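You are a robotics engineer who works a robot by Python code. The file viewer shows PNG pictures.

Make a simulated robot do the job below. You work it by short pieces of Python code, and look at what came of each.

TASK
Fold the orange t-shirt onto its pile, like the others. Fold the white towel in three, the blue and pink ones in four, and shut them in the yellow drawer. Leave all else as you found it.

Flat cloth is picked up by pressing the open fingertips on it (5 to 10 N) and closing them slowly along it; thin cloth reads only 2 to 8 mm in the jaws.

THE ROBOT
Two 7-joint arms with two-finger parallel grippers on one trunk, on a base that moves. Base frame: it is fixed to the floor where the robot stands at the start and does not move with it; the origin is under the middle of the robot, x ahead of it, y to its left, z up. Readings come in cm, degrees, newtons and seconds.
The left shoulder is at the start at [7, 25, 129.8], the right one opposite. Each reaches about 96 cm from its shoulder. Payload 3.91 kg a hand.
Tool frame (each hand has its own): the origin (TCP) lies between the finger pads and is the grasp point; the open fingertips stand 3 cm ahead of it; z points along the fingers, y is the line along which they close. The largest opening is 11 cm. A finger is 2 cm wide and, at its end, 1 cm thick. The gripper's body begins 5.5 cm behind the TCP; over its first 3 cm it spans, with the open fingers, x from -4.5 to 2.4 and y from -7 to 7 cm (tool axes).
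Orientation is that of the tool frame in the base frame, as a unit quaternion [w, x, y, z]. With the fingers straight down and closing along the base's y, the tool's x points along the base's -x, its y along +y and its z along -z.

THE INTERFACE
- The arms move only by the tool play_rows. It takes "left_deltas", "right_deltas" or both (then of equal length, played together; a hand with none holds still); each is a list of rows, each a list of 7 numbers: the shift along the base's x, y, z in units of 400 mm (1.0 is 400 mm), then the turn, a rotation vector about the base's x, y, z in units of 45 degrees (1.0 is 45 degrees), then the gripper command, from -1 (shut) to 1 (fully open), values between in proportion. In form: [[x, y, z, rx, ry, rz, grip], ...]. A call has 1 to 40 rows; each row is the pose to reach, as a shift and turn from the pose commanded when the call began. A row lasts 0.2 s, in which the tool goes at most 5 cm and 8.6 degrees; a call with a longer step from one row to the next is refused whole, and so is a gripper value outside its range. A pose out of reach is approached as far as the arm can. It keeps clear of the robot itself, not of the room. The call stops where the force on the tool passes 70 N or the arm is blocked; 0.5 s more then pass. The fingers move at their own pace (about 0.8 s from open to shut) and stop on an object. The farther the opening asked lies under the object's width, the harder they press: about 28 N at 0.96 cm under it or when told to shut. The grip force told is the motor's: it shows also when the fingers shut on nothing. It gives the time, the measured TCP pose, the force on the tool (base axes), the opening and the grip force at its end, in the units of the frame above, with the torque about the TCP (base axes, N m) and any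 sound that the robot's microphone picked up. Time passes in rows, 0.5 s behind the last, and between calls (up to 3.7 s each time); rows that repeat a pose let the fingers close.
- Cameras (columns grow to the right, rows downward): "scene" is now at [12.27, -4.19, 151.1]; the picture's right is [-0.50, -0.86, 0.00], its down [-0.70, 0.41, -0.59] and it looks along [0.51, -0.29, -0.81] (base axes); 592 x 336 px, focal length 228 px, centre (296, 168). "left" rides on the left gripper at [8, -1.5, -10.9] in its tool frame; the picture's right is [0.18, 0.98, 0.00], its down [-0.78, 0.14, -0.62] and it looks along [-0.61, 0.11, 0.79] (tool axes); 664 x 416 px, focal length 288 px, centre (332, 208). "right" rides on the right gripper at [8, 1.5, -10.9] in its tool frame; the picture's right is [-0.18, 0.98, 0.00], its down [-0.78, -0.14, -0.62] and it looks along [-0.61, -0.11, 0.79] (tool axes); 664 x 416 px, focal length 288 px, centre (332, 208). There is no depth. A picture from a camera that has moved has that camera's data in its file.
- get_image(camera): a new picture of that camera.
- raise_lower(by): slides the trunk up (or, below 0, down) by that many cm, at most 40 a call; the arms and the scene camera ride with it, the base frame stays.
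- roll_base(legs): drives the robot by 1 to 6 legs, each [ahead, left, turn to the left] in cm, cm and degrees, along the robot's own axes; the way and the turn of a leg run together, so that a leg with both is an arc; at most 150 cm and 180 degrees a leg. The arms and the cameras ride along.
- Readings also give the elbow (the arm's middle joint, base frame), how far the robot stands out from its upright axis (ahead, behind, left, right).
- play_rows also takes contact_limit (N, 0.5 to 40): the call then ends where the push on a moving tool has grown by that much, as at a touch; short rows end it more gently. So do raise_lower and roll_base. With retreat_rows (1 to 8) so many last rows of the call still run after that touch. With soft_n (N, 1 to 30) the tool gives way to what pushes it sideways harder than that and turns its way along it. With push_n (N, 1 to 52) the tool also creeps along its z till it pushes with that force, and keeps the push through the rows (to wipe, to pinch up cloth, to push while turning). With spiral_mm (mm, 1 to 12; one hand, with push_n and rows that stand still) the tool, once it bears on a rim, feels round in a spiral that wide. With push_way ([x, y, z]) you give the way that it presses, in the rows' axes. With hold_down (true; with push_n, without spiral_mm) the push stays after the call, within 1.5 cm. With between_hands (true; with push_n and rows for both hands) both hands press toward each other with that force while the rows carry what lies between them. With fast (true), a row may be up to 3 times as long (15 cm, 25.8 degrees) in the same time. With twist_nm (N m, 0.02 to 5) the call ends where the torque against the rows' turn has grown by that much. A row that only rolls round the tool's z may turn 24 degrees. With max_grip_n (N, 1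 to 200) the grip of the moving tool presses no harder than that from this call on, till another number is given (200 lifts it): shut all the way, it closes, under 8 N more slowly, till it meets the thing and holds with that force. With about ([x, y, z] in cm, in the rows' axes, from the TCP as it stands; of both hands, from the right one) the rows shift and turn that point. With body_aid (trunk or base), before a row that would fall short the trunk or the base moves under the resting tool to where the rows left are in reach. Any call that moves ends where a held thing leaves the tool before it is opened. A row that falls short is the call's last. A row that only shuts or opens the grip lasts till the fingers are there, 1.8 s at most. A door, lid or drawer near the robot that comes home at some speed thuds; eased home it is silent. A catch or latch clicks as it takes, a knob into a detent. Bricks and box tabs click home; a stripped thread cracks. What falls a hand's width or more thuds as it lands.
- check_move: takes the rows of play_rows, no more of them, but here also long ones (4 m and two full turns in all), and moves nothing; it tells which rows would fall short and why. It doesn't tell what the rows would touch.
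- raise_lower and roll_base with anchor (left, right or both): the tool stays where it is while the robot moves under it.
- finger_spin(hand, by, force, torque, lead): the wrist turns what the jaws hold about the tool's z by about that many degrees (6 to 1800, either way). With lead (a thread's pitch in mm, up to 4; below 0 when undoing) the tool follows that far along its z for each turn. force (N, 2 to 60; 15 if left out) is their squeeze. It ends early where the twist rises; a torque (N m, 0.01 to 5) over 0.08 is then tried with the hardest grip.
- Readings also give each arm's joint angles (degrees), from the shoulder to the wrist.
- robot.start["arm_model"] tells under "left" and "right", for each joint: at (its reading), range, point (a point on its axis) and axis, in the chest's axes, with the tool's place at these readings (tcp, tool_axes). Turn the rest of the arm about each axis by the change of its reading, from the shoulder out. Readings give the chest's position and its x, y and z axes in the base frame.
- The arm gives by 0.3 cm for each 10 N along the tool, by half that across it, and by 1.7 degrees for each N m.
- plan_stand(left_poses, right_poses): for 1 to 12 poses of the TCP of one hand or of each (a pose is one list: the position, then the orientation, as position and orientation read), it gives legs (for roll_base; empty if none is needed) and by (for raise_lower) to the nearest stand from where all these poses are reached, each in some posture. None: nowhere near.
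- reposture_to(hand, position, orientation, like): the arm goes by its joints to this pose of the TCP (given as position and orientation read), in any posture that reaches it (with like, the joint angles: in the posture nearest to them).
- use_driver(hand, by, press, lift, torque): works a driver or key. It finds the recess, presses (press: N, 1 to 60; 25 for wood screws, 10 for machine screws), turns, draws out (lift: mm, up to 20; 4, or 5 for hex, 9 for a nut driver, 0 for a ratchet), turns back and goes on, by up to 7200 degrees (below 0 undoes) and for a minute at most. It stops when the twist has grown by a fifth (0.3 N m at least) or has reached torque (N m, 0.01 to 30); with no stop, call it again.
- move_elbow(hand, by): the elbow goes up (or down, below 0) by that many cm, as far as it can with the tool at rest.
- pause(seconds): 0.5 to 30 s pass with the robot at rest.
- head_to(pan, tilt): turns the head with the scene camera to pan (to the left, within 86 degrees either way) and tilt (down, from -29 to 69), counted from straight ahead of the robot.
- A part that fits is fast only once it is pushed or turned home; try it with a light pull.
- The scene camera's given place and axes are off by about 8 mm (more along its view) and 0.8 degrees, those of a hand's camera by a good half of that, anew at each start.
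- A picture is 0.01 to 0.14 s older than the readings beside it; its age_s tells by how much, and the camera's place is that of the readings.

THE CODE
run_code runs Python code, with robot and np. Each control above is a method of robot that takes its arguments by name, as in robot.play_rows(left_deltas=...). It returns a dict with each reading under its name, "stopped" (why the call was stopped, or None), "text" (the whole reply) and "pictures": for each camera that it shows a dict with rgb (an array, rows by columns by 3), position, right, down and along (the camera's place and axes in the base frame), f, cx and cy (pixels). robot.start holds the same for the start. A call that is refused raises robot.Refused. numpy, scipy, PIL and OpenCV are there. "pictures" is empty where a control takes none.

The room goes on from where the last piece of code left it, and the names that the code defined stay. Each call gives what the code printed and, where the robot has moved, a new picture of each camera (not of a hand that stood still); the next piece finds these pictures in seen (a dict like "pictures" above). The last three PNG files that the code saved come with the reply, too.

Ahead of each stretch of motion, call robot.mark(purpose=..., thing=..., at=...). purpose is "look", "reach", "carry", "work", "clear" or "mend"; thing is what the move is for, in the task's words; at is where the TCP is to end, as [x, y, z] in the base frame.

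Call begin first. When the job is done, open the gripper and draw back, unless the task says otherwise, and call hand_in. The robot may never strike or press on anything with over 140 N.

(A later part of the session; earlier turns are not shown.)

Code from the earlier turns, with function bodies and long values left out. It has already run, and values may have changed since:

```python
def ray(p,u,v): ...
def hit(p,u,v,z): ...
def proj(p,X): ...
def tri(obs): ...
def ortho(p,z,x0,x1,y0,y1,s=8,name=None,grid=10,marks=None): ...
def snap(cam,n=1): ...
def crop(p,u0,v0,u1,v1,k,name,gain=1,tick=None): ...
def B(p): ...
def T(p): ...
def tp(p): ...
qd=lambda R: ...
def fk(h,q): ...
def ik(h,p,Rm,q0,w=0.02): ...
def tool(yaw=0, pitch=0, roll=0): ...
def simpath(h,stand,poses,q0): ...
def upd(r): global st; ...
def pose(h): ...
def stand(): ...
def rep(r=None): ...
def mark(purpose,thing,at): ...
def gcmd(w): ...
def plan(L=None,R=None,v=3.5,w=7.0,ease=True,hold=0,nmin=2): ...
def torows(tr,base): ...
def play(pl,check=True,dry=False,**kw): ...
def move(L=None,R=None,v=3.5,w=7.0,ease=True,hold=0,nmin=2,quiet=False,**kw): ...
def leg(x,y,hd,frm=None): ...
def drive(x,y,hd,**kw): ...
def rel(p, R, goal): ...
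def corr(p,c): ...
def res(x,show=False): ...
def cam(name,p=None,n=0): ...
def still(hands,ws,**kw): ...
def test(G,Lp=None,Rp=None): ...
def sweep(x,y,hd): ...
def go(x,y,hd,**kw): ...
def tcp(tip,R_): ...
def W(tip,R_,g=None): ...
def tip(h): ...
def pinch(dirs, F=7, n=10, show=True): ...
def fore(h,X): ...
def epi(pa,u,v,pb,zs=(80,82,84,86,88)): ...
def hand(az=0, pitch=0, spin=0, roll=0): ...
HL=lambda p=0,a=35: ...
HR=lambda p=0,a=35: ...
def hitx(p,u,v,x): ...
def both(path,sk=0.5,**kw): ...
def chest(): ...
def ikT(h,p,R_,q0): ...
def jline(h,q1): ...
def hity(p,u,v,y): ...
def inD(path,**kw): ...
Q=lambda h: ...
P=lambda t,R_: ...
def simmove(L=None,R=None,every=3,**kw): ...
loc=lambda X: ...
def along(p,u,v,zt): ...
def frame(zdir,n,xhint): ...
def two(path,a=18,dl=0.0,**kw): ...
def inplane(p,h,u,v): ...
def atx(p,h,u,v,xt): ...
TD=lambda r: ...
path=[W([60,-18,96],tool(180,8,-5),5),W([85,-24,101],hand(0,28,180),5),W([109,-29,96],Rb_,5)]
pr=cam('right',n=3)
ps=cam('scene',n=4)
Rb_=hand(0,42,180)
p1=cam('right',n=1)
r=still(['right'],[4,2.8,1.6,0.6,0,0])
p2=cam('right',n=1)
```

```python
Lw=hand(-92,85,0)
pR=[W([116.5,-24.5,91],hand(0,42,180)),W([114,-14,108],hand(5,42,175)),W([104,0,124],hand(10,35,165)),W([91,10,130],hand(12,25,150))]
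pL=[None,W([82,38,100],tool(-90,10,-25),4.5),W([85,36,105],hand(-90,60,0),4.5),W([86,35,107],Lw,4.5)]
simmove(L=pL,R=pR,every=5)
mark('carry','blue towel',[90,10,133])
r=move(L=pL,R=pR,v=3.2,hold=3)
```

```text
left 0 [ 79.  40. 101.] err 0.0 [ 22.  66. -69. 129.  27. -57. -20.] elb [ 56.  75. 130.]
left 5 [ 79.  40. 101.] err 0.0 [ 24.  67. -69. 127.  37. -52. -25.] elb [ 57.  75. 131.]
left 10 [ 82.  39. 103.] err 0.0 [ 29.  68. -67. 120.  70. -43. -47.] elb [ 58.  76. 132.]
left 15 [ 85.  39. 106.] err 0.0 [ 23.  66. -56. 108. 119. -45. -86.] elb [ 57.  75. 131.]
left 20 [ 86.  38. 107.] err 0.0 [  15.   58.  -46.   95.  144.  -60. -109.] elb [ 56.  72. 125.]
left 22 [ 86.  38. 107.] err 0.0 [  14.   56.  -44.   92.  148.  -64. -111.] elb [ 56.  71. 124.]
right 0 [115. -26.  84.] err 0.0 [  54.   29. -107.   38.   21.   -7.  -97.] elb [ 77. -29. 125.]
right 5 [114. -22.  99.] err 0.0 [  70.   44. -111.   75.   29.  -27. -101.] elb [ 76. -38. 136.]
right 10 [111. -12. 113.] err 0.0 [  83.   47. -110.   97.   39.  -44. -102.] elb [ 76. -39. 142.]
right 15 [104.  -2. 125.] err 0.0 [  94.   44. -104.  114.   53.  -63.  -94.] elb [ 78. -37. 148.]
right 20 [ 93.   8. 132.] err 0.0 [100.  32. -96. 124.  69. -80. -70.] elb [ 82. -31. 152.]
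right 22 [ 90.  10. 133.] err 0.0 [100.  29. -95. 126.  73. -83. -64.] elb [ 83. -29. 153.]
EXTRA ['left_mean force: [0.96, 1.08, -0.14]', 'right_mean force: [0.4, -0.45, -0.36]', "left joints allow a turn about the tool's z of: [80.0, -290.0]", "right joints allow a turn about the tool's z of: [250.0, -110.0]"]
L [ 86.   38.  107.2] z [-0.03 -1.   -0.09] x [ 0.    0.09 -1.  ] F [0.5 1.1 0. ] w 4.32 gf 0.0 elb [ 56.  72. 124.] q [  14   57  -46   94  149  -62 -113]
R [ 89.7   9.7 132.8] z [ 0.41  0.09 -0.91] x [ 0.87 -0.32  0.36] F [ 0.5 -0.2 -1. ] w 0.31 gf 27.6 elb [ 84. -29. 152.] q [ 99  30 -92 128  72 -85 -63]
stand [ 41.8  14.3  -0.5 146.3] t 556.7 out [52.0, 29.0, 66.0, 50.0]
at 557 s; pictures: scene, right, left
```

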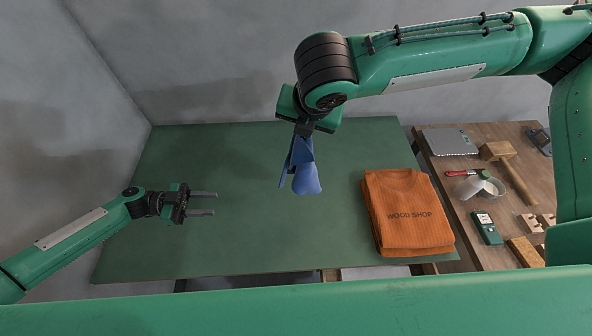

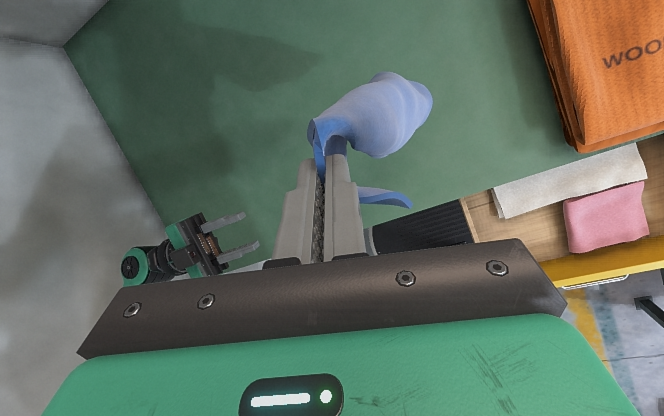

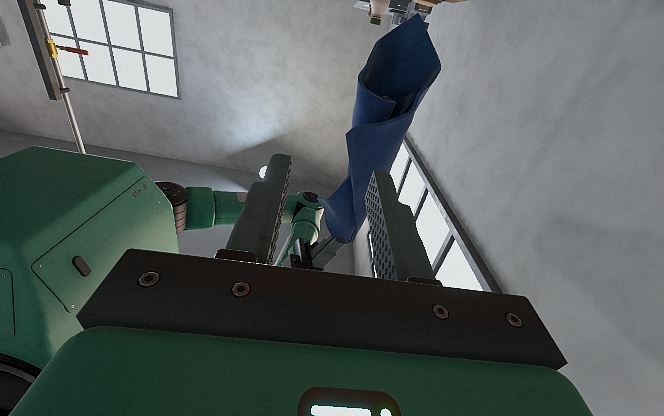

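```python
ps=cam('scene',n=4);pl=cam('left',n=2);pr=cam('right',n=2)
u,v=proj(ps,np.array([91,10,113])).astype(int); crop(ps,u-55,v-60,u+55,v+55,9,'a.png',1.5,5)
crop(pl,240,0,520,280,3.6,'b.png',1.8,10)
crop(pr,220,0,500,280,3.6,'c.png',1.3,10)
```

```text
at 558 s; pictures: a.png, b.png, c.png
```

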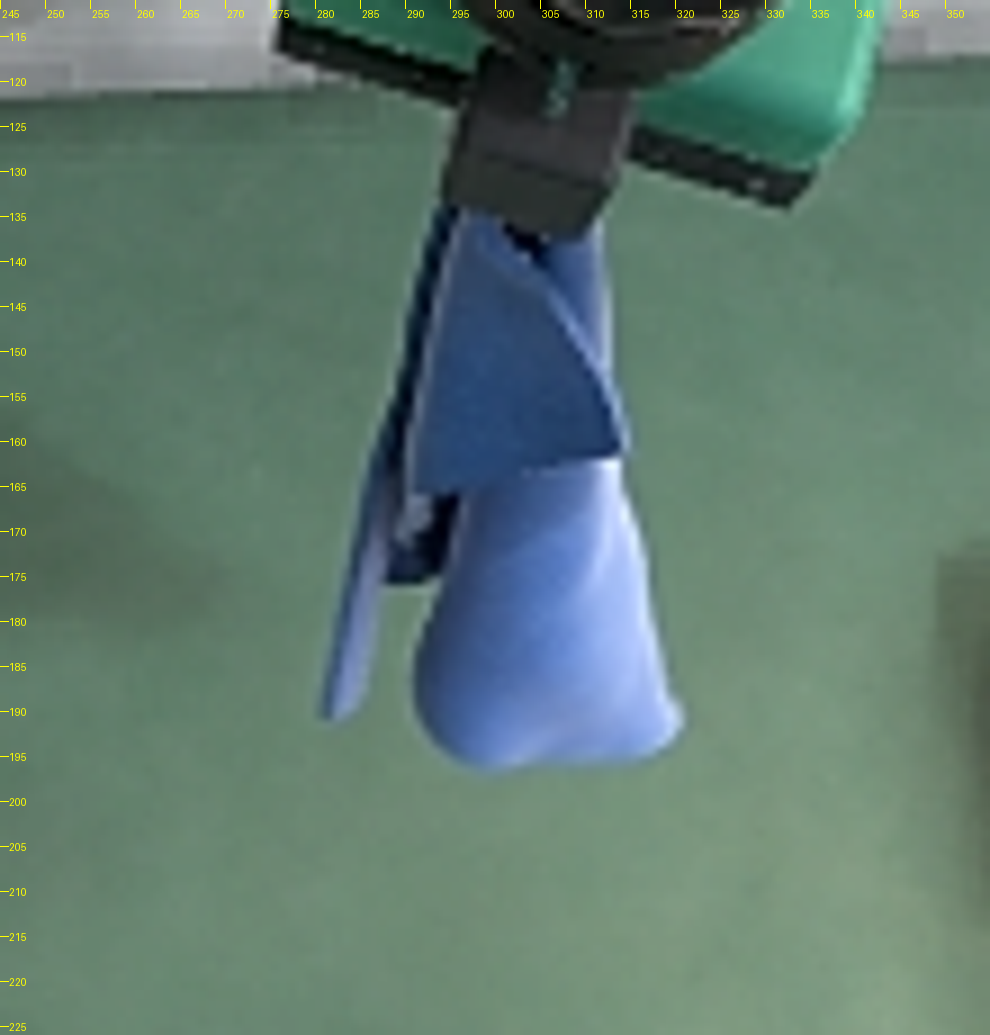

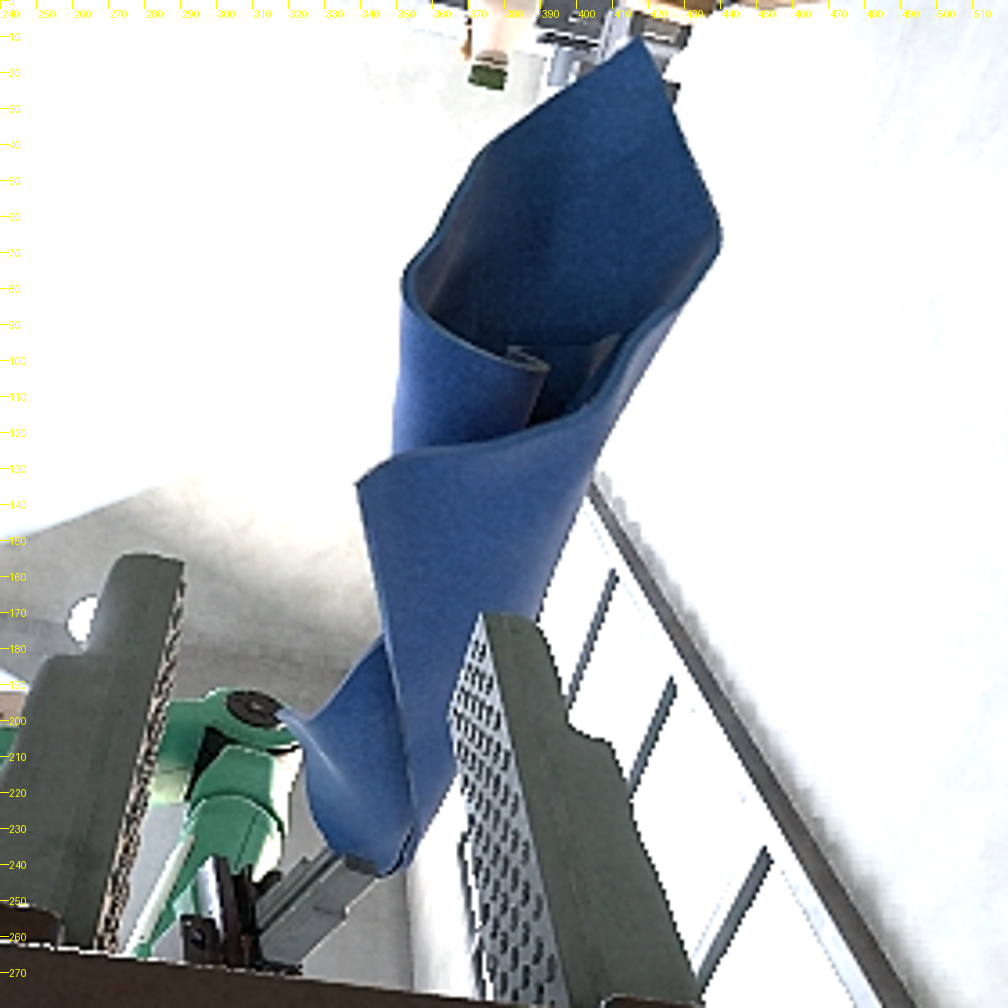

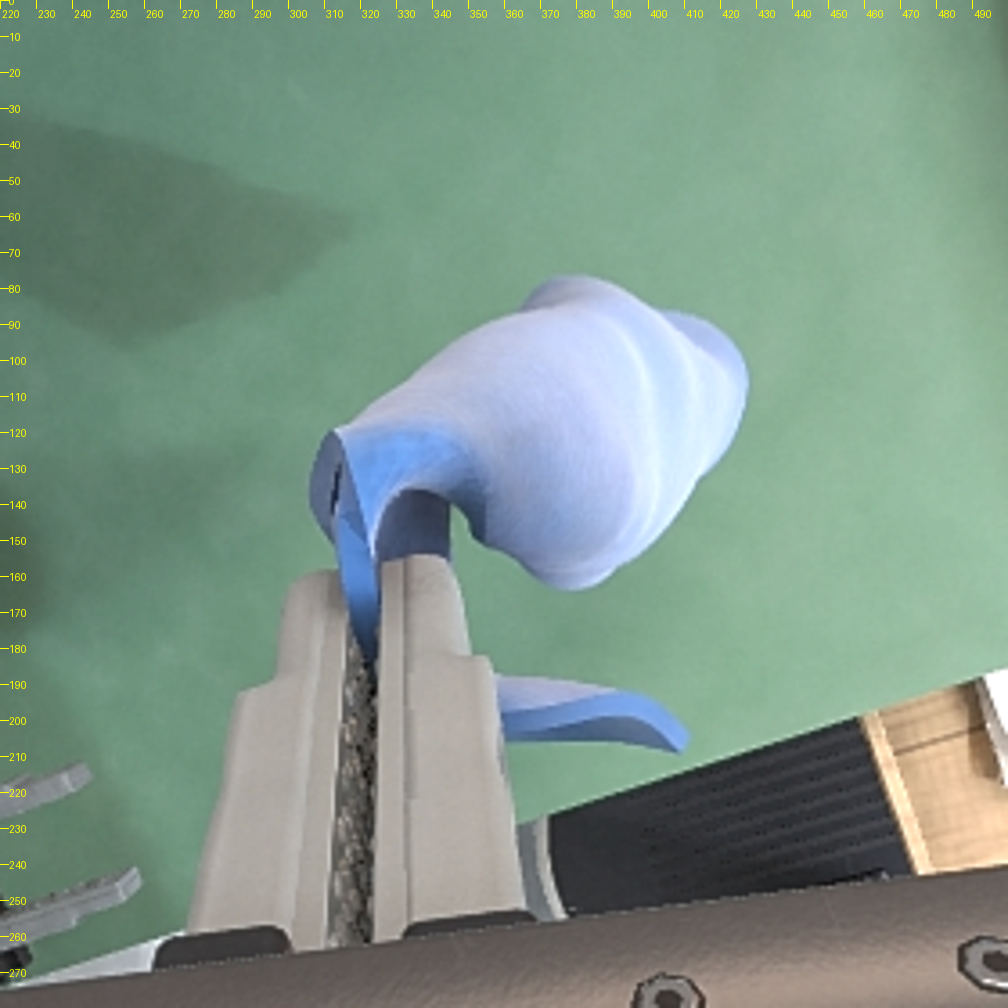

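```python
E,e=tri([(ps,281,191),(pl,339,134)]);print('E',E.round(1),e)
N,e=tri([(ps,314,161),(pl,317,197),(pr,410,207)]);print('N',N.round(1),e,tip('right'))
for nm,(u,v) in dict(b1=(349,126),b2=(375,123),b3=(402,114),u1=(344,160),u2=(349,195)).items():
    print(nm,[(hity(pl,u,v,y).round(1).tolist(),proj(ps,hity(pl,u,v,y)).round(0).tolist()) for y in (12,13,14,15,16)])
print('low',[(hity(pl,417,10,y).round(1).tolist()) for y in (6,8,10)])
```

```text
E [ 86.9  15.9 110.4] [array([-0.3, -1. ]), array([-1.9, -1.7])]
N [ 86.1   7.3 124.5] [array([0.9, 0.2]), array([-0.3,  0. ]), array([-3.2, -0.4])] [ 90.9020256    9.99707351 130.03644784]
b1 [([88.4, 12.0, 110.5], [294.0, 184.0]), ([88.3, 13.0, 110.3], [291.0, 185.0]), ([88.2, 14.0, 110.0], [287.0, 186.0]), ([88.2, 15.0, 109.7], [284.0, 187.0]), ([88.1, 16.0, 109.4], [280.0, 188.0])]
b2 [([91.6, 12.0, 109.6], [294.0, 177.0]), ([91.4, 13.0, 109.3], [290.0, 178.0]), ([91.2, 14.0, 109.0], [287.0, 179.0]), ([91.1, 15.0, 108.8], [284.0, 180.0]), ([90.9, 16.0, 108.5], [280.0, 181.0])]
b3 [([94.6, 12.0, 107.8], [293.0, 171.0]), ([94.4, 13.0, 107.6], [290.0, 172.0]), ([94.1, 14.0, 107.4], [287.0, 174.0]), ([93.8, 15.0, 107.2], [283.0, 175.0]), ([93.6, 16.0, 107.0], [280.0, 176.0])]
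u1 [([88.7, 12.0, 115.2], [294.0, 174.0]), ([88.6, 13.0, 114.8], [290.0, 176.0]), ([88.5, 14.0, 114.4], [287.0, 177.0]), ([88.4, 15.0, 114.0], [283.0, 178.0]), ([88.3, 16.0, 113.6], [279.0, 180.0])]
u2 [([90.6, 12.0, 120.5], [293.0, 157.0]), ([90.4, 13.0, 120.0], [290.0, 159.0]), ([90.3, 14.0, 119.4], [286.0, 161.0]), ([90.1, 15.0, 118.8], [282.0, 163.0]), ([90.0, 16.0, 118.3], [278.0, 165.0])]
low [[94.2, 6.0, 96.8], [93.7, 8.0, 97.0], [93.3, 10.0, 97.1]]
at 558 s; pictures: none, as the robot has not moved
```

```python
E=np.array([87,15.9,110.4]); Rg=frame([0.93,-0.37,0.03],[0.36,0.93,0.05],[0,0,-1]); pre=E+Rg.apply([-0.9,0,-6])
pL=[W([83,27,109],hand(-58,88,0),4),W(pre,Rg,4)]
simmove(L=pL+[W(E+3*Rg.apply([0,0,1]),Rg)],every=3)
mark('reach','blue towel',tcp(pre,Rg))
r=move(L=pL,hold=1)
ps=cam('scene',n=4);pl=cam('left',n=2)
u,v=proj(ps,E).astype(int); crop(ps,u-40,v-45,u+45,v+35,11,'a.png',1.5,5)
print(proj(pl,E)); crop(pl,200,10,460,270,3.8,'b.png',1.6,10)
```

```text
left 0 [ 86.  38. 107.] err 0.0 [  13.   57.  -46.   94.  150.  -60. -113.] elb [ 56.  72. 124.]
left 3 [ 83.  33. 108.] err 0.0 [  -2.   56.  -38.  109.  155.  -35. -120.] elb [ 50.  72. 123.]
left 6 [ 81.  28. 110.] err 0.0 [ -18.   43.  -29.  121.  154.  -11. -130.] elb [ 41.  66. 117.]
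left 9 [ 79.  21. 111.] err 0.0 [ -31.   17.  -26.  125.  141.    0. -144.] elb [ 31.  50. 112.]
left 12 [ 83.  17. 111.] err 0.0 [ -29.   -0.  -25.  119.  136.    1. -151.] elb [ 31.  38. 110.]
left 14 [ 87.  16. 110.] err 0.0 [ -22.   -0.  -26.  115.  137.    4. -150.] elb [ 36.  38. 108.]
EXTRA ["left joints allow a turn about the tool's z of: [50.0, -350.0]"]
L [ 78.6  19.2 111. ] z [ 0.93 -0.37  0.03] x [ 0.04  0.04 -1.  ] F [-2.   0.  -0.3] w 4.01 gf 0.1 elb [ 26.  38. 114.] q [ -38   -1  -22  124  118   -6 -135]
R [ 89.7   9.6 132.8] z [ 0.41  0.09 -0.91] x [ 0.87 -0.33  0.36] F [ 0.4 -0.6 -0.3] w 0.31 gf 27.8 elb [ 84. -29. 152.] q [ 99  30 -92 127  72 -85 -63]
stand [ 41.8  14.3  -0.5 146.4] t 562.4 out [52.0, 29.0, 31.0, 50.0]
[334.74214276 123.05005886]
at 563 s; pictures: scene, left, a.png, b.png
```

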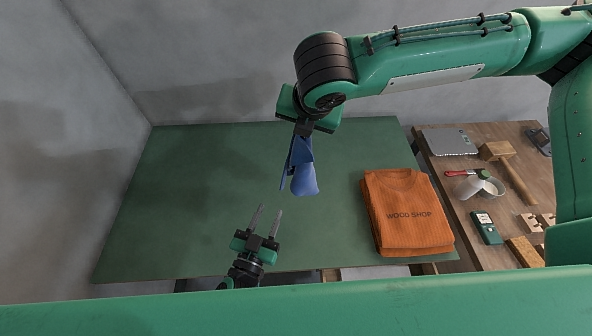

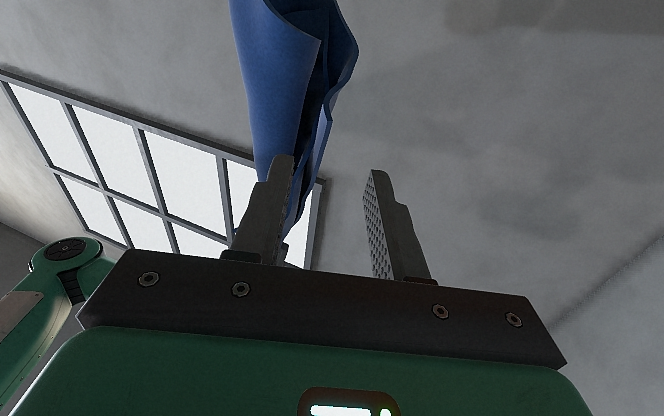

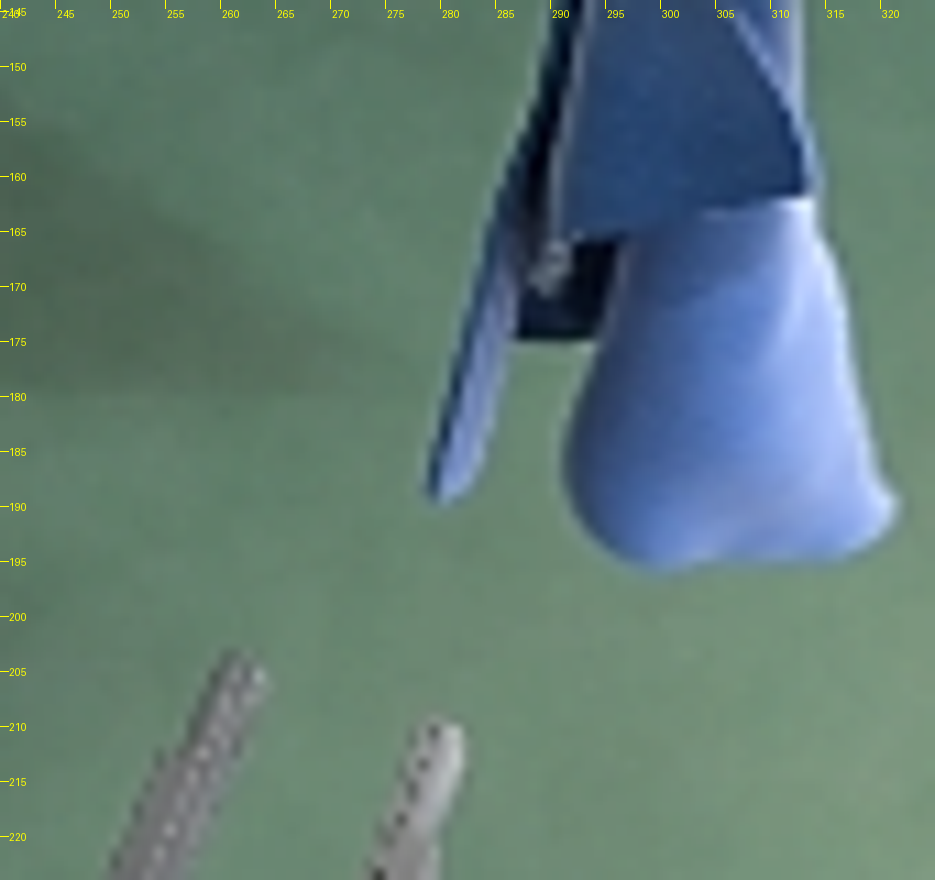

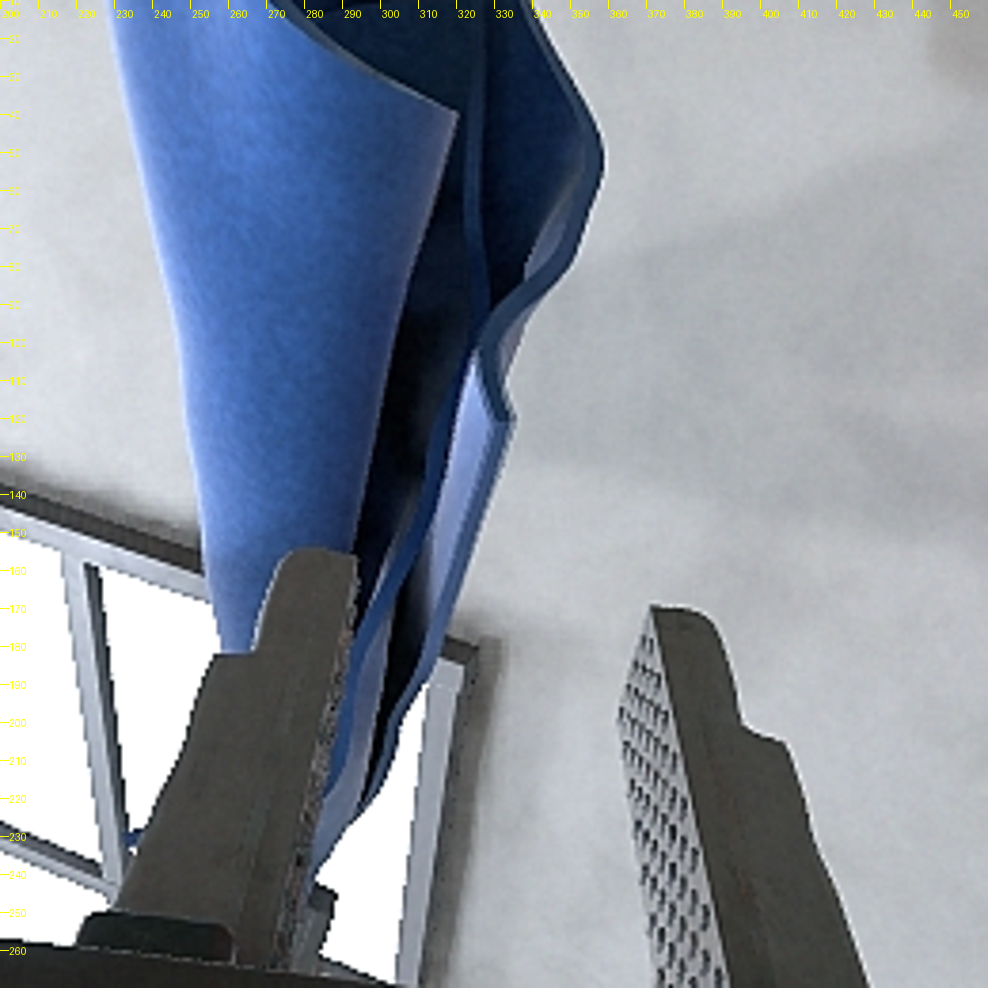

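```python
tp_=tip('left'); Rn=pose('left')[1]
E,e=tri([(ps,279.8,189.3),(pl,333.5,120)]); le=loc(E); print('E',E.round(1),le,e)
for nm,(u,v) in dict(b1=(328,102),b2=(348,80),u1=(322,155),inner=(320,115)).items():
    print(nm,[(loc(along(pl,u,v,zt)).tolist(),proj(ps,along(pl,u,v,zt)).round(0).tolist()) for zt in (7,8.5,10,11.5,13)])
assert 5<le[2]<8.5
g2=tp_+Rn.apply([le[0]-1.0,le[1]+0.0,le[2]+3.0])
mark('reach','blue towel',tcp(g2,Rn))
r=move(L=[W(g2-4*Rn.apply([0,0,1]),Rn,3.0),W(g2,Rn,2.8)],v=2.0,quiet=True)
p1=cam('left',n=1); crop(p1,200,40,460,280,4,'a.png',1.6,10)
ps=cam('scene',n=2);crop(ps,245,145,330,225,11,'b.png',1.5,5)
```

```text
E [ 87.1  15.9 110.3] [1.  0.  6.1] [array([0.4, 0.1]), array([1.6, 0.6])]
b1 [([1.8, -0.6, 7.0], [284.0, 189.0]), ([1.3, -0.5, 8.5], [285.0, 183.0]), ([0.9, -0.5, 10.0], [287.0, 178.0]), ([0.4, -0.4, 11.5], [288.0, 173.0]), ([-0.1, -0.4, 13.0], [290.0, 168.0])]
b2 [([3.5, 0.4, 7.0], [280.0, 190.0]), ([3.1, 0.6, 8.5], [281.0, 185.0]), ([2.8, 0.7, 10.0], [283.0, 180.0]), ([2.4, 0.9, 11.5], [284.0, 175.0]), ([2.1, 1.0, 13.0], [285.0, 171.0])]
u1 [([-2.2, -0.4, 7.0], [283.0, 182.0]), ([-3.0, -0.3, 8.5], [284.0, 176.0]), ([-3.8, -0.2, 10.0], [286.0, 170.0]), ([-4.6, -0.2, 11.5], [287.0, 164.0]), ([-5.3, -0.1, 13.0], [289.0, 158.0])]
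inner [([0.8, -1.0, 7.0], [285.0, 187.0]), ([0.3, -1.0, 8.5], [286.0, 182.0]), ([-0.3, -0.9, 10.0], [288.0, 177.0]), ([-0.8, -0.9, 11.5], [290.0, 171.0]), ([-1.4, -0.9, 13.0], [291.0, 166.0])]
at 565 s; pictures: scene, left, a.png, b.png
```

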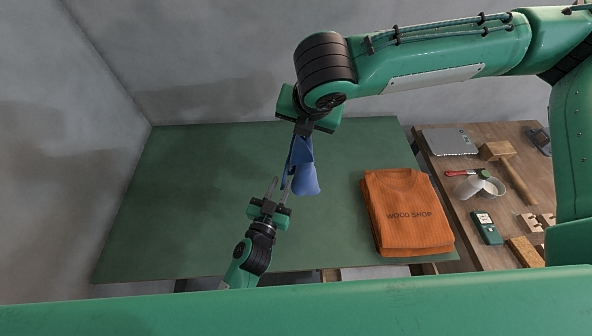

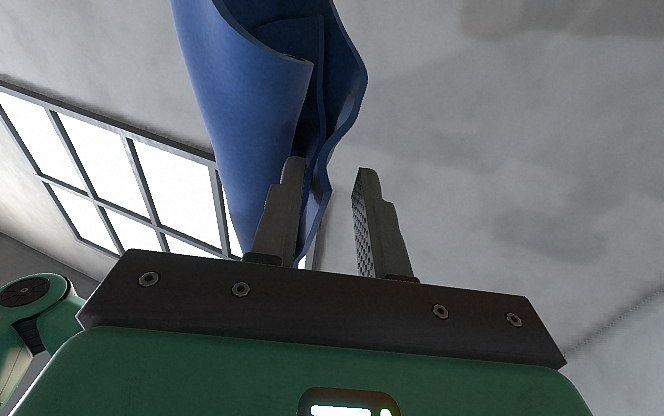

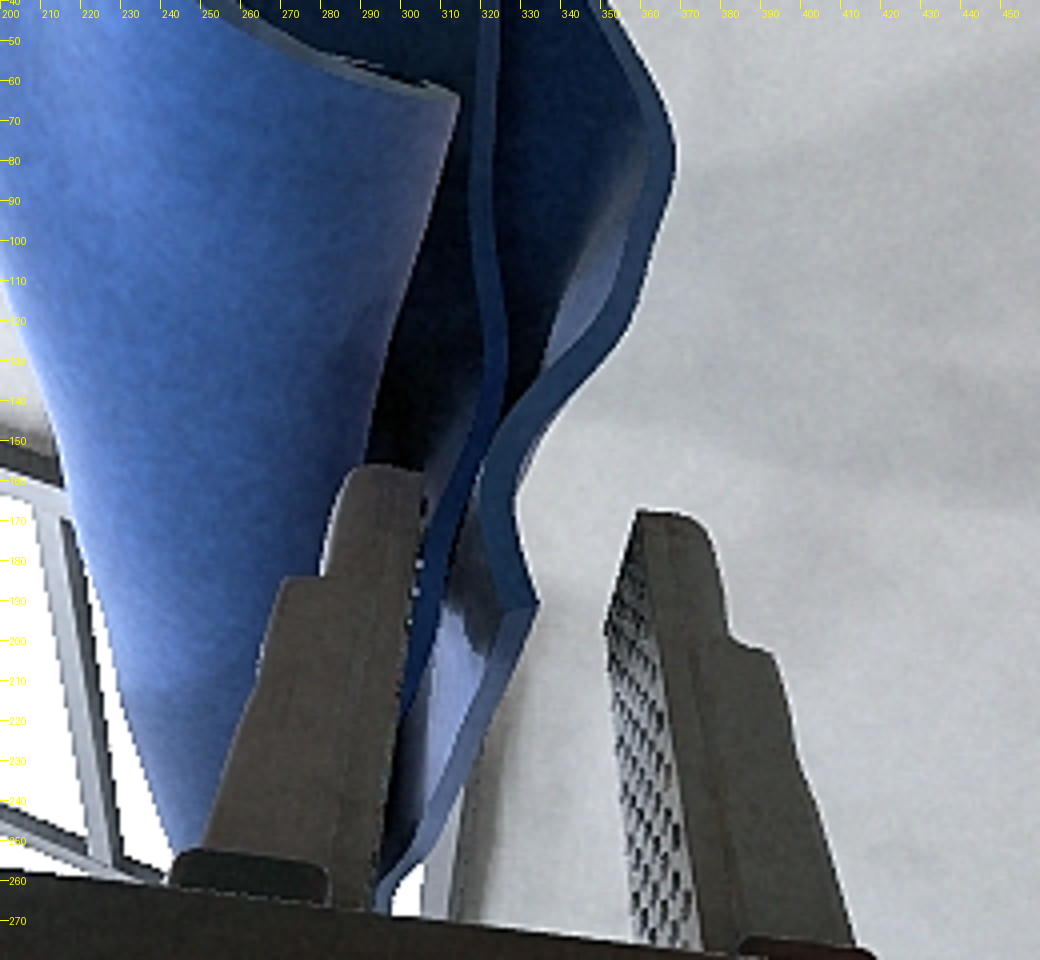

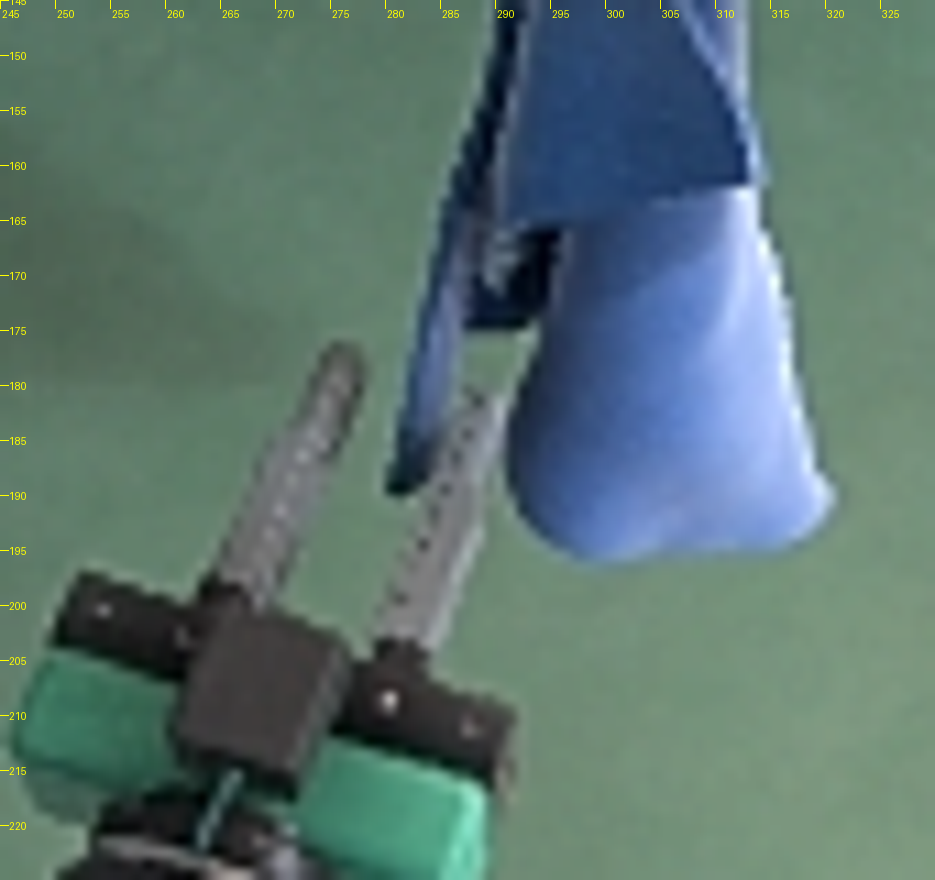

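```python
r=still(['left'],[0,0]); rep(r)
p2=cam('left',n=1); crop(p2,200,40,460,280,4,'a.png',1.6,10)
pL=[W([89,22,114],hand(-55,62,0)),W([90,28,122],hand(-88,22,0)),W([90,28,123],hand(-80,15,-15)),W([91,26,127],hand(-45,15,-75)),W([92,24,129],hand(-20,20,-125))]
pR=[W([91,10,128],hand(30,22,150)),W([90,10.5,124],hand(60,20,130)),W([90,10,124.5],hand(60,20,130),4),W([88,4,122],hand(75,40,70),4.5),W([86,0,110],hand(92,85,0),4.5)]
simmove(L=pL,R=pR,every=3)
```

```text
EXTRA ['left_mean force: [-2.01, 0.21, -0.23]', 'right_mean force: [0.29, -0.78, -0.43]', "left joints allow a turn about the tool's z of: [70.0, -350.0]"]
L [ 87.   15.8 111.3] z [ 0.93 -0.37  0.03] x [ 0.05  0.04 -1.  ] F [-2.1 -0.4 -0.4] w 0.31 gf 27.7 elb [ 36.  40. 108.] q [ -21    3  -29  117  123    8 -134]
R [ 89.7   9.6 132.8] z [ 0.41  0.09 -0.91] x [ 0.87 -0.33  0.36] F [ 0.5 -0.8 -0.2] w 0.31 gf 27.8 elb [ 84. -29. 152.] q [ 99  30 -92 128  72 -86 -63]
stand [ 41.8  14.3  -0.5 146.3] t 566.0 out [52.0, 29.0, 33.0, 50.0]
left 0 [ 87.  16. 111.] err 0.0 [ -17.    8.  -32.  117.  128.   12. -135.] elb [ 39.  44. 108.]
left 3 [ 87.  20. 113.] err 0.0 [   2.   36.  -47.  126.  161.   29. -139.] elb [ 51.  62. 113.]
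left 6 [ 87.  24. 115.] err 0.0 [  71.   55. -113.  130.  162.   29.  -95.] elb [ 72.  71. 138.]
left 9 [ 88.  27. 118.] err 1.8 [ 109.   46. -145.  128.  162.   13.  -81.] elb [ 77.  67. 154.]
left 12 [ 90.  29. 123.] err 0.0 [ 117.   47. -136.  125.   98.  -27.  -15.] elb [ 75.  68. 158.]
left 15 [ 90.  29. 126.] err 0.0 [ 122.   41. -133.  122.  106.  -44.  -27.] elb [ 76.  64. 162.]
left 18 [ 90.  28. 128.] err 0.0 [ 124.   38. -132.  123.  103.  -47.  -31.] elb [ 76.  63. 164.]
left 21 [ 90.  27. 129.] err 0.0 [ 126.   36. -131.  124.  100.  -48.  -37.] elb [ 76.  62. 165.]
left 24 [ 91.  26. 130.] err 0.0 [ 128.   34. -130.  125.   97.  -49.  -41.] elb [ 76.  61. 166.]
left 27 [ 91.  26. 131.] err 0.0 [ 128.   33. -130.  125.   96.  -49.  -45.] elb [ 77.  60. 167.]
left 30 [ 91.  25. 132.] err 0.0 [ 129.   31. -129.  125.   93.  -50.  -49.] elb [ 77.  59. 168.]
left 33 [ 91.  24. 132.] err 0.0 [ 130.   30. -129.  126.   90.  -50.  -52.] elb [ 77.  58. 168.]
left 35 [ 91.  24. 132.] err 0.0 [ 130.   30. -129.  126.   89.  -50.  -53.] elb [ 77.  58. 168.]
right 0 [ 90.  10. 133.] err 0.0 [ 98.  30. -92. 126.  72. -84. -66.] elb [ 83. -29. 151.]
right 3 [ 90.   9. 132.] err 0.0 [ 97.  32. -92. 126.  73. -81. -75.] elb [ 83. -30. 151.]
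right 6 [ 90.   9. 131.] err 0.0 [ 96.  33. -93. 125.  75. -77. -85.] elb [ 82. -31. 150.]
right 9 [ 90.   9. 129.] err 0.0 [ 94.  34. -93. 124.  76. -74. -92.] elb [ 82. -32. 149.]
right 12 [ 90.  10. 127.] err 0.0 [ 91.  35. -94. 123.  77. -71. -98.] elb [ 82. -32. 147.]
right 15 [ 89.   9. 127.] err 0.0 [  91.   36.  -93.  122.   80.  -69. -103.] elb [ 81. -33. 147.]
right 18 [ 89.   7. 127.] err 0.0 [ 87.  44. -91. 124.  82. -63. -93.] elb [ 78. -37. 145.]
right 21 [ 88.   4. 125.] err 0.0 [ 81.  53. -89. 128.  83. -54. -83.] elb [ 73. -42. 142.]
right 24 [ 87.   1. 124.] err 0.0 [ 74.  60. -88. 127.  91. -44. -80.] elb [ 69. -44. 141.]
right 27 [ 87.  -0. 121.] err 0.0 [ 64.  63. -84. 121. 115. -40. -94.] elb [ 66. -46. 138.]
right 30 [ 86.  -2. 117.] err 0.0 [  51.   63.  -79.  113.  137.  -42. -108.] elb [ 64. -46. 134.]
right 33 [ 86.  -3. 112.] err 0.0 [  38.   60.  -74.  103.  156.  -48. -116.] elb [ 62. -44. 130.]
right 35 [ 86.  -3. 110.] err 0.0 [  35.   58.  -73.   99.  161.  -50. -118.] elb [ 62. -44. 128.]
at 566 s; pictures: scene, left, a.png
```

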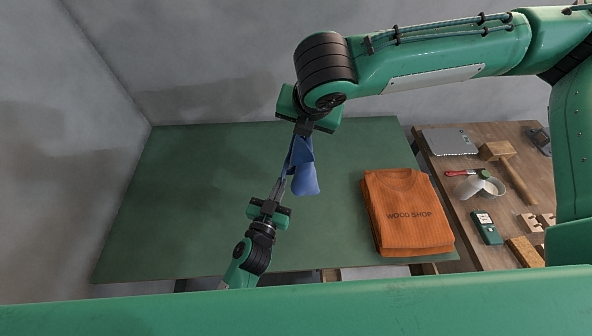

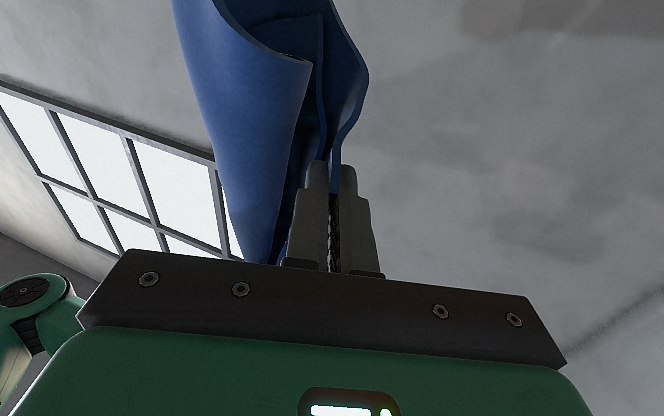

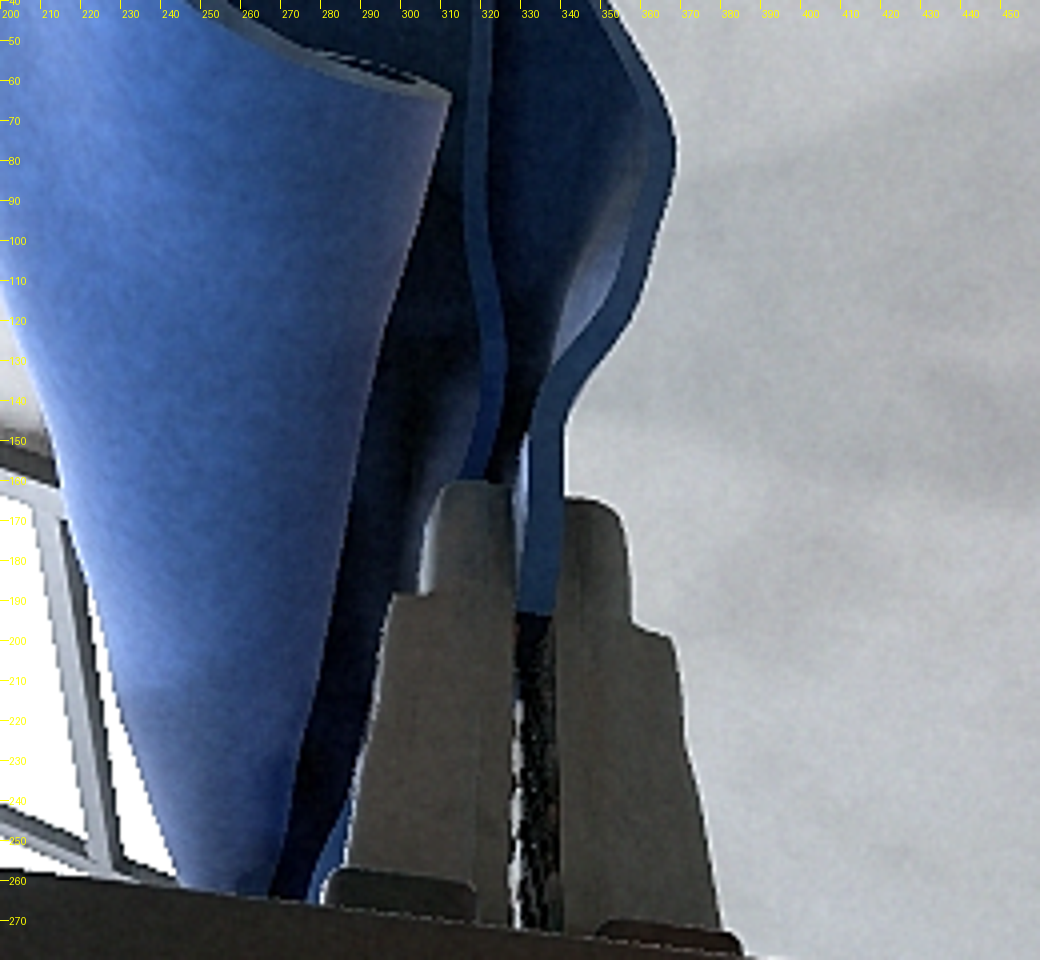

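```python
pL=[W([89,17,112],hand(-62,90,0)),W([90,23,116],hand(-88,55,0)),W([90,28,121],hand(-88,20,0)),W([90,28,122],hand(-80,15,-15)),W([91,26,126],hand(-45,15,-75)),W([92,24,128],hand(-20,20,-125))]
pR=[W([91,9,129],hand(20,24,150)),W([91,9,127],hand(40,22,142)),W([90,10.5,123],hand(60,20,130)),W([90,10,123.5],hand(60,20,130),4),W([88,4,121],hand(75,40,70),4.5),W([86,0,108],hand(92,85,0),4.5)]
simmove(L=pL,R=pR,every=3)
move(L=pL,R=pR,dry=True)
```

```text
left 0 [ 87.  16. 111.] err 0.0 [ -18.    6.  -31.  116.  126.    9. -134.] elb [ 38.  43. 108.]
left 3 [ 87.  18. 112.] err 0.0 [  -4.   28.  -41.  117.  142.    6. -126.] elb [ 48.  57. 110.]
left 6 [ 88.  20. 112.] err 0.0 [  12.   43.  -52.  114.  150.  -10. -116.] elb [ 56.  66. 117.]
left 9 [ 89.  23. 114.] err 0.0 [ 54.  56. -92. 116. 149.  -8. -96.] elb [ 68.  71. 132.]
left 12 [ 90.  25. 118.] err 0.0 [  91.   53. -122.  116.  141.  -19.  -75.] elb [ 74.  70. 146.]
left 15 [ 90.  28. 121.] err 0.0 [ 120.   41. -145.  120.  131.  -20.  -52.] elb [ 77.  64. 160.]
left 18 [ 90.  29. 124.] err 0.0 [ 129.   33. -145.  122.  115.  -33.  -32.] elb [ 77.  60. 166.]
left 21 [ 90.  28. 127.] err 0.0 [ 132.   30. -144.  123.  111.  -35.  -35.] elb [ 76.  58. 169.]
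left 24 [ 90.  27. 128.] err 0.0 [ 134.   28. -143.  124.  107.  -36.  -39.] elb [ 76.  57. 170.]
left 27 [ 91.  26. 129.] err 0.0 [ 135.   26. -142.  125.  103.  -36.  -43.] elb [ 75.  56. 171.]
left 30 [ 91.  26. 130.] err 0.0 [ 136.   24. -141.  125.  101.  -37.  -46.] elb [ 75.  55. 172.]
left 33 [ 91.  25. 131.] err 0.0 [ 137.   23. -141.  125.   98.  -37.  -49.] elb [ 75.  54. 173.]
left 36 [ 91.  24. 131.] err 0.0 [ 138.   21. -141.  126.   94.  -37.  -51.] elb [ 75.  52. 173.]
left 38 [ 91.  24. 131.] err 0.0 [ 138.   21. -141.  126.   93.  -37.  -52.] elb [ 75.  52. 174.]
right 0 [ 90.  10. 133.] err 0.0 [ 98.  30. -92. 126.  72. -84. -65.] elb [ 83. -29. 152.]
right 3 [ 90.   9. 132.] err 0.0 [ 98.  32. -92. 126.  72. -83. -70.] elb [ 83. -30. 151.]
right 6 [ 90.   9. 132.] err 0.0 [ 97.  33. -93. 127.  72. -80. -75.] elb [ 82. -31. 151.]
right 9 [ 90.   8. 131.] err 0.0 [ 96.  35. -93. 126.  74. -77. -83.] elb [ 82. -32. 150.]
right 12 [ 90.   8. 130.] err 0.0 [ 94.  37. -93. 125.  76. -73. -91.] elb [ 81. -33. 149.]
right 15 [ 90.   9. 127.] err 0.0 [ 91.  36. -94. 124.  77. -70. -97.] elb [ 81. -33. 147.]
right 18 [ 89.   9. 126.] err 0.0 [  90.   36.  -94.  122.   79.  -69. -102.] elb [ 81. -33. 146.]
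right 21 [ 89.   7. 126.] err 0.0 [ 86.  43. -92. 124.  81. -63. -94.] elb [ 78. -37. 144.]
right 24 [ 88.   4. 124.] err 0.0 [ 80.  53. -90. 127.  82. -53. -84.] elb [ 73. -42. 142.]
right 27 [ 87.   1. 123.] err 0.0 [ 74.  60. -89. 127.  89. -43. -80.] elb [ 69. -44. 140.]
right 30 [ 87.  -0. 120.] err 0.0 [ 63.  63. -85. 120. 114. -39. -95.] elb [ 66. -45. 138.]
right 33 [ 86.  -2. 115.] err 0.0 [  50.   62.  -79.  111.  137.  -41. -109.] elb [ 64. -45. 134.]
right 36 [ 86.  -3. 110.] err 0.0 [  37.   58.  -73.  101.  156.  -48. -118.] elb [ 62. -44. 129.]
right 38 [ 86.  -3. 108.] err 0.0 [  34.   56.  -72.   97.  161.  -51. -119.] elb [ 62. -43. 127.]
CHECK 39 rows: every row is in reach
at 567 s; pictures: scene
```

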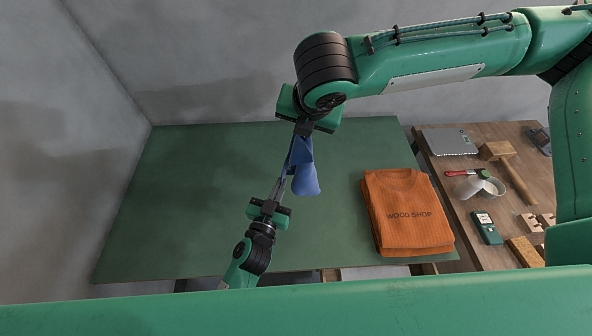

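```python
pL=[W([89,16.5,112],hand(-62,92,0)),W([90,18,113],hand(-95,85,0)),W([90,24,117],hand(-98,52,0)),W([90,28,121],hand(-90,20,0))]
pR=[W([91,9,129],hand(20,24,150)),W([91,9,128],hand(35,22,144)),W([90.5,9.5,126],hand(48,21,137)),W([90,10.5,123],hand(60,20,130))]
mark('work','blue towel',[90,29,124])
r=move(L=pL,R=pR,hold=2)
ps=cam('scene',n=3)
u,v=proj(ps,np.array([90,19,112])).astype(int); crop(ps,u-70,v-60,u+70,v+60,7,'a.png',1.5,10)
```

```text
EXTRA ['left_mean force: [-0.51, -0.11, -0.17]', 'right_mean force: [0.27, -0.37, -0.34]', "left joints allow a turn about the tool's z of: [150.0, -190.0]", "right joints allow a turn about the tool's z of: [280.0, -70.0]"]
L [ 90.1  29.  123.8] z [ 0.   -0.34 -0.94] x [ 0.    0.94 -0.34] F [-0.7 -0.3 -0.1] w 0.31 gf 27.9 elb [ 75.  70. 140.] q [ 74  52 -79 122  88 -75 -21]
R [ 89.5   9.8 125.9] z [ 0.17  0.3  -0.94] x [0.97 0.14 0.22] F [-0.1 -0.2 -0.2] w 0.27 gf 27.7 elb [ 82. -33. 146.] q [  90   36  -94  124   77  -69 -100]
stand [ 41.8  14.3  -0.5 146.4] t 572.4 out [56.0, 29.0, 63.0, 54.0]
at 573 s; pictures: scene, right, left, a.png
```

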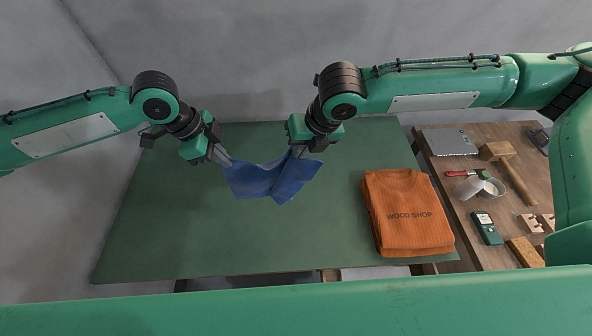

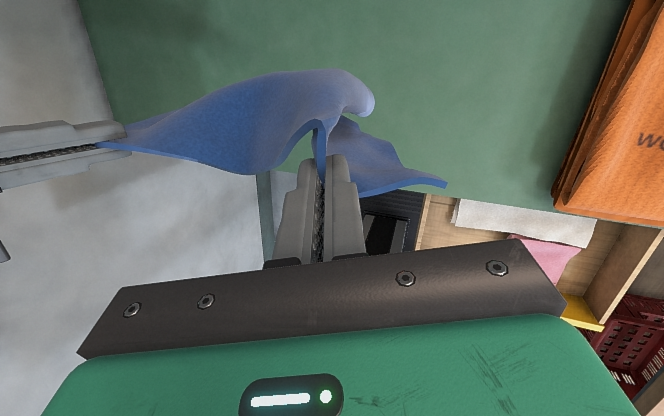

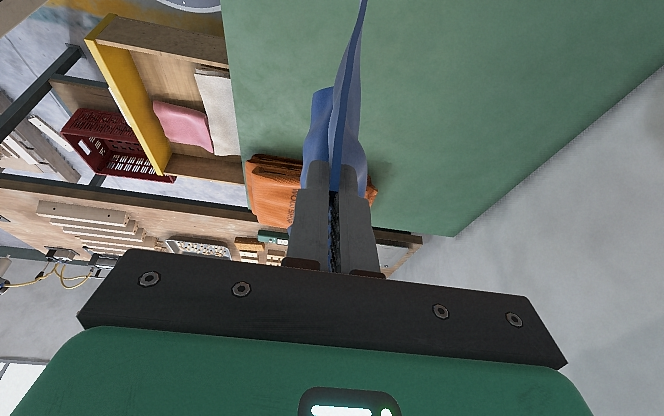

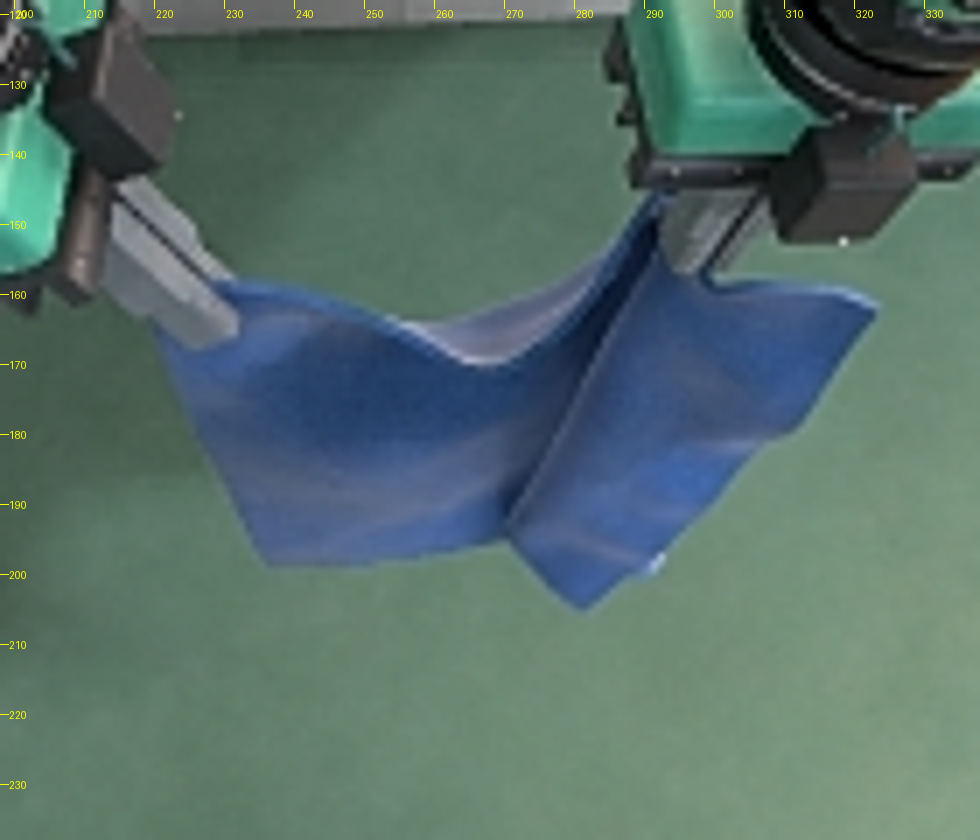

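```python
pL=[W([90,28,122],hand(-85,17,-5)),W([91,27,125],hand(-55,14,-55)),W([92,26,127],hand(-20,20,-125))]
pR=[W([90,10,124],hand(60,20,130),4),W([88,3,121],hand(75,40,70),4.5),W([86,2,107],hand(92,85,0),4.5)]
mark('clear','blue towel',[86,-1,107])
r=still(['right'],[3.5])
r=move(L=pL,R=pR,hold=5)
```

```text
EXTRA ['left_mean force: [-1.51, -0.29, -0.12]', 'right_mean force: [-0.14, -0.93, 0.01]', "left joints allow a turn about the tool's z of: [110.0, -240.0]", "right joints allow a turn about the tool's z of: [290.0, -80.0]"]
L [ 91.   26.3 129.8] z [ 0.32 -0.12 -0.94] x [0.79 0.59 0.19] F [-1.6 -0.7 -0.3] w 0.31 gf 28.1 elb [ 80.  65. 145.] q [ 88  44 -84 129  73 -86 -59]
R [ 86.1  -1.  107.3] z [-0.04  1.   -0.09] x [ 0.01 -0.09 -1.  ] F [ 0.1 -1.1 -0.1] w 4.39 gf 0.0 elb [ 61. -42. 124.] q [  26   54  -63   98  152  -50 -114]
stand [ 41.8  14.3  -0.5 146.3] t 579.4 out [53.0, 29.0, 58.0, 65.0]
at 579 s; pictures: scene, right, left
```

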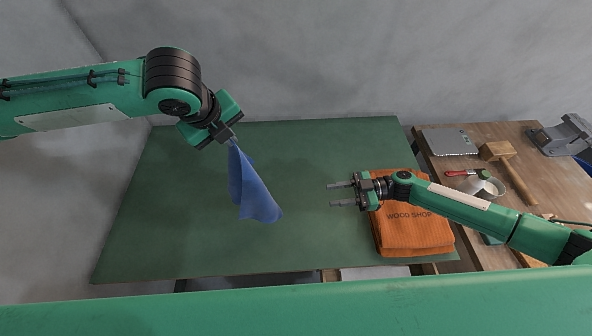

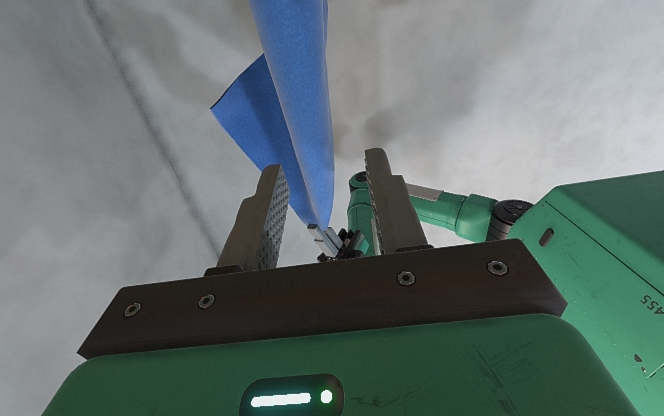

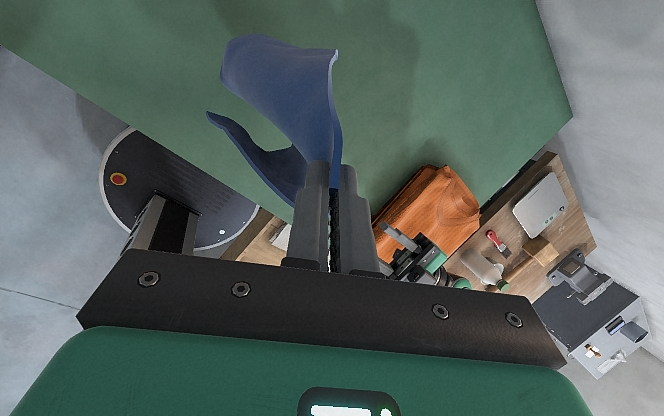

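```python
ps=cam('scene',n=4);pl=cam('left',n=2);pr=cam('right',n=2)
u,v=proj(ps,np.array([92,26,110])).astype(int); crop(ps,u-55,v-60,u+55,v+55,9,'a.png',1.6,5)
crop(pr,160,0,440,280,3.6,'b.png',1.6,10)
crop(pl,200,0,480,280,3.6,'c.png',1.6,10)
```

```text
at 581 s; pictures: a.png, b.png, c.png
```

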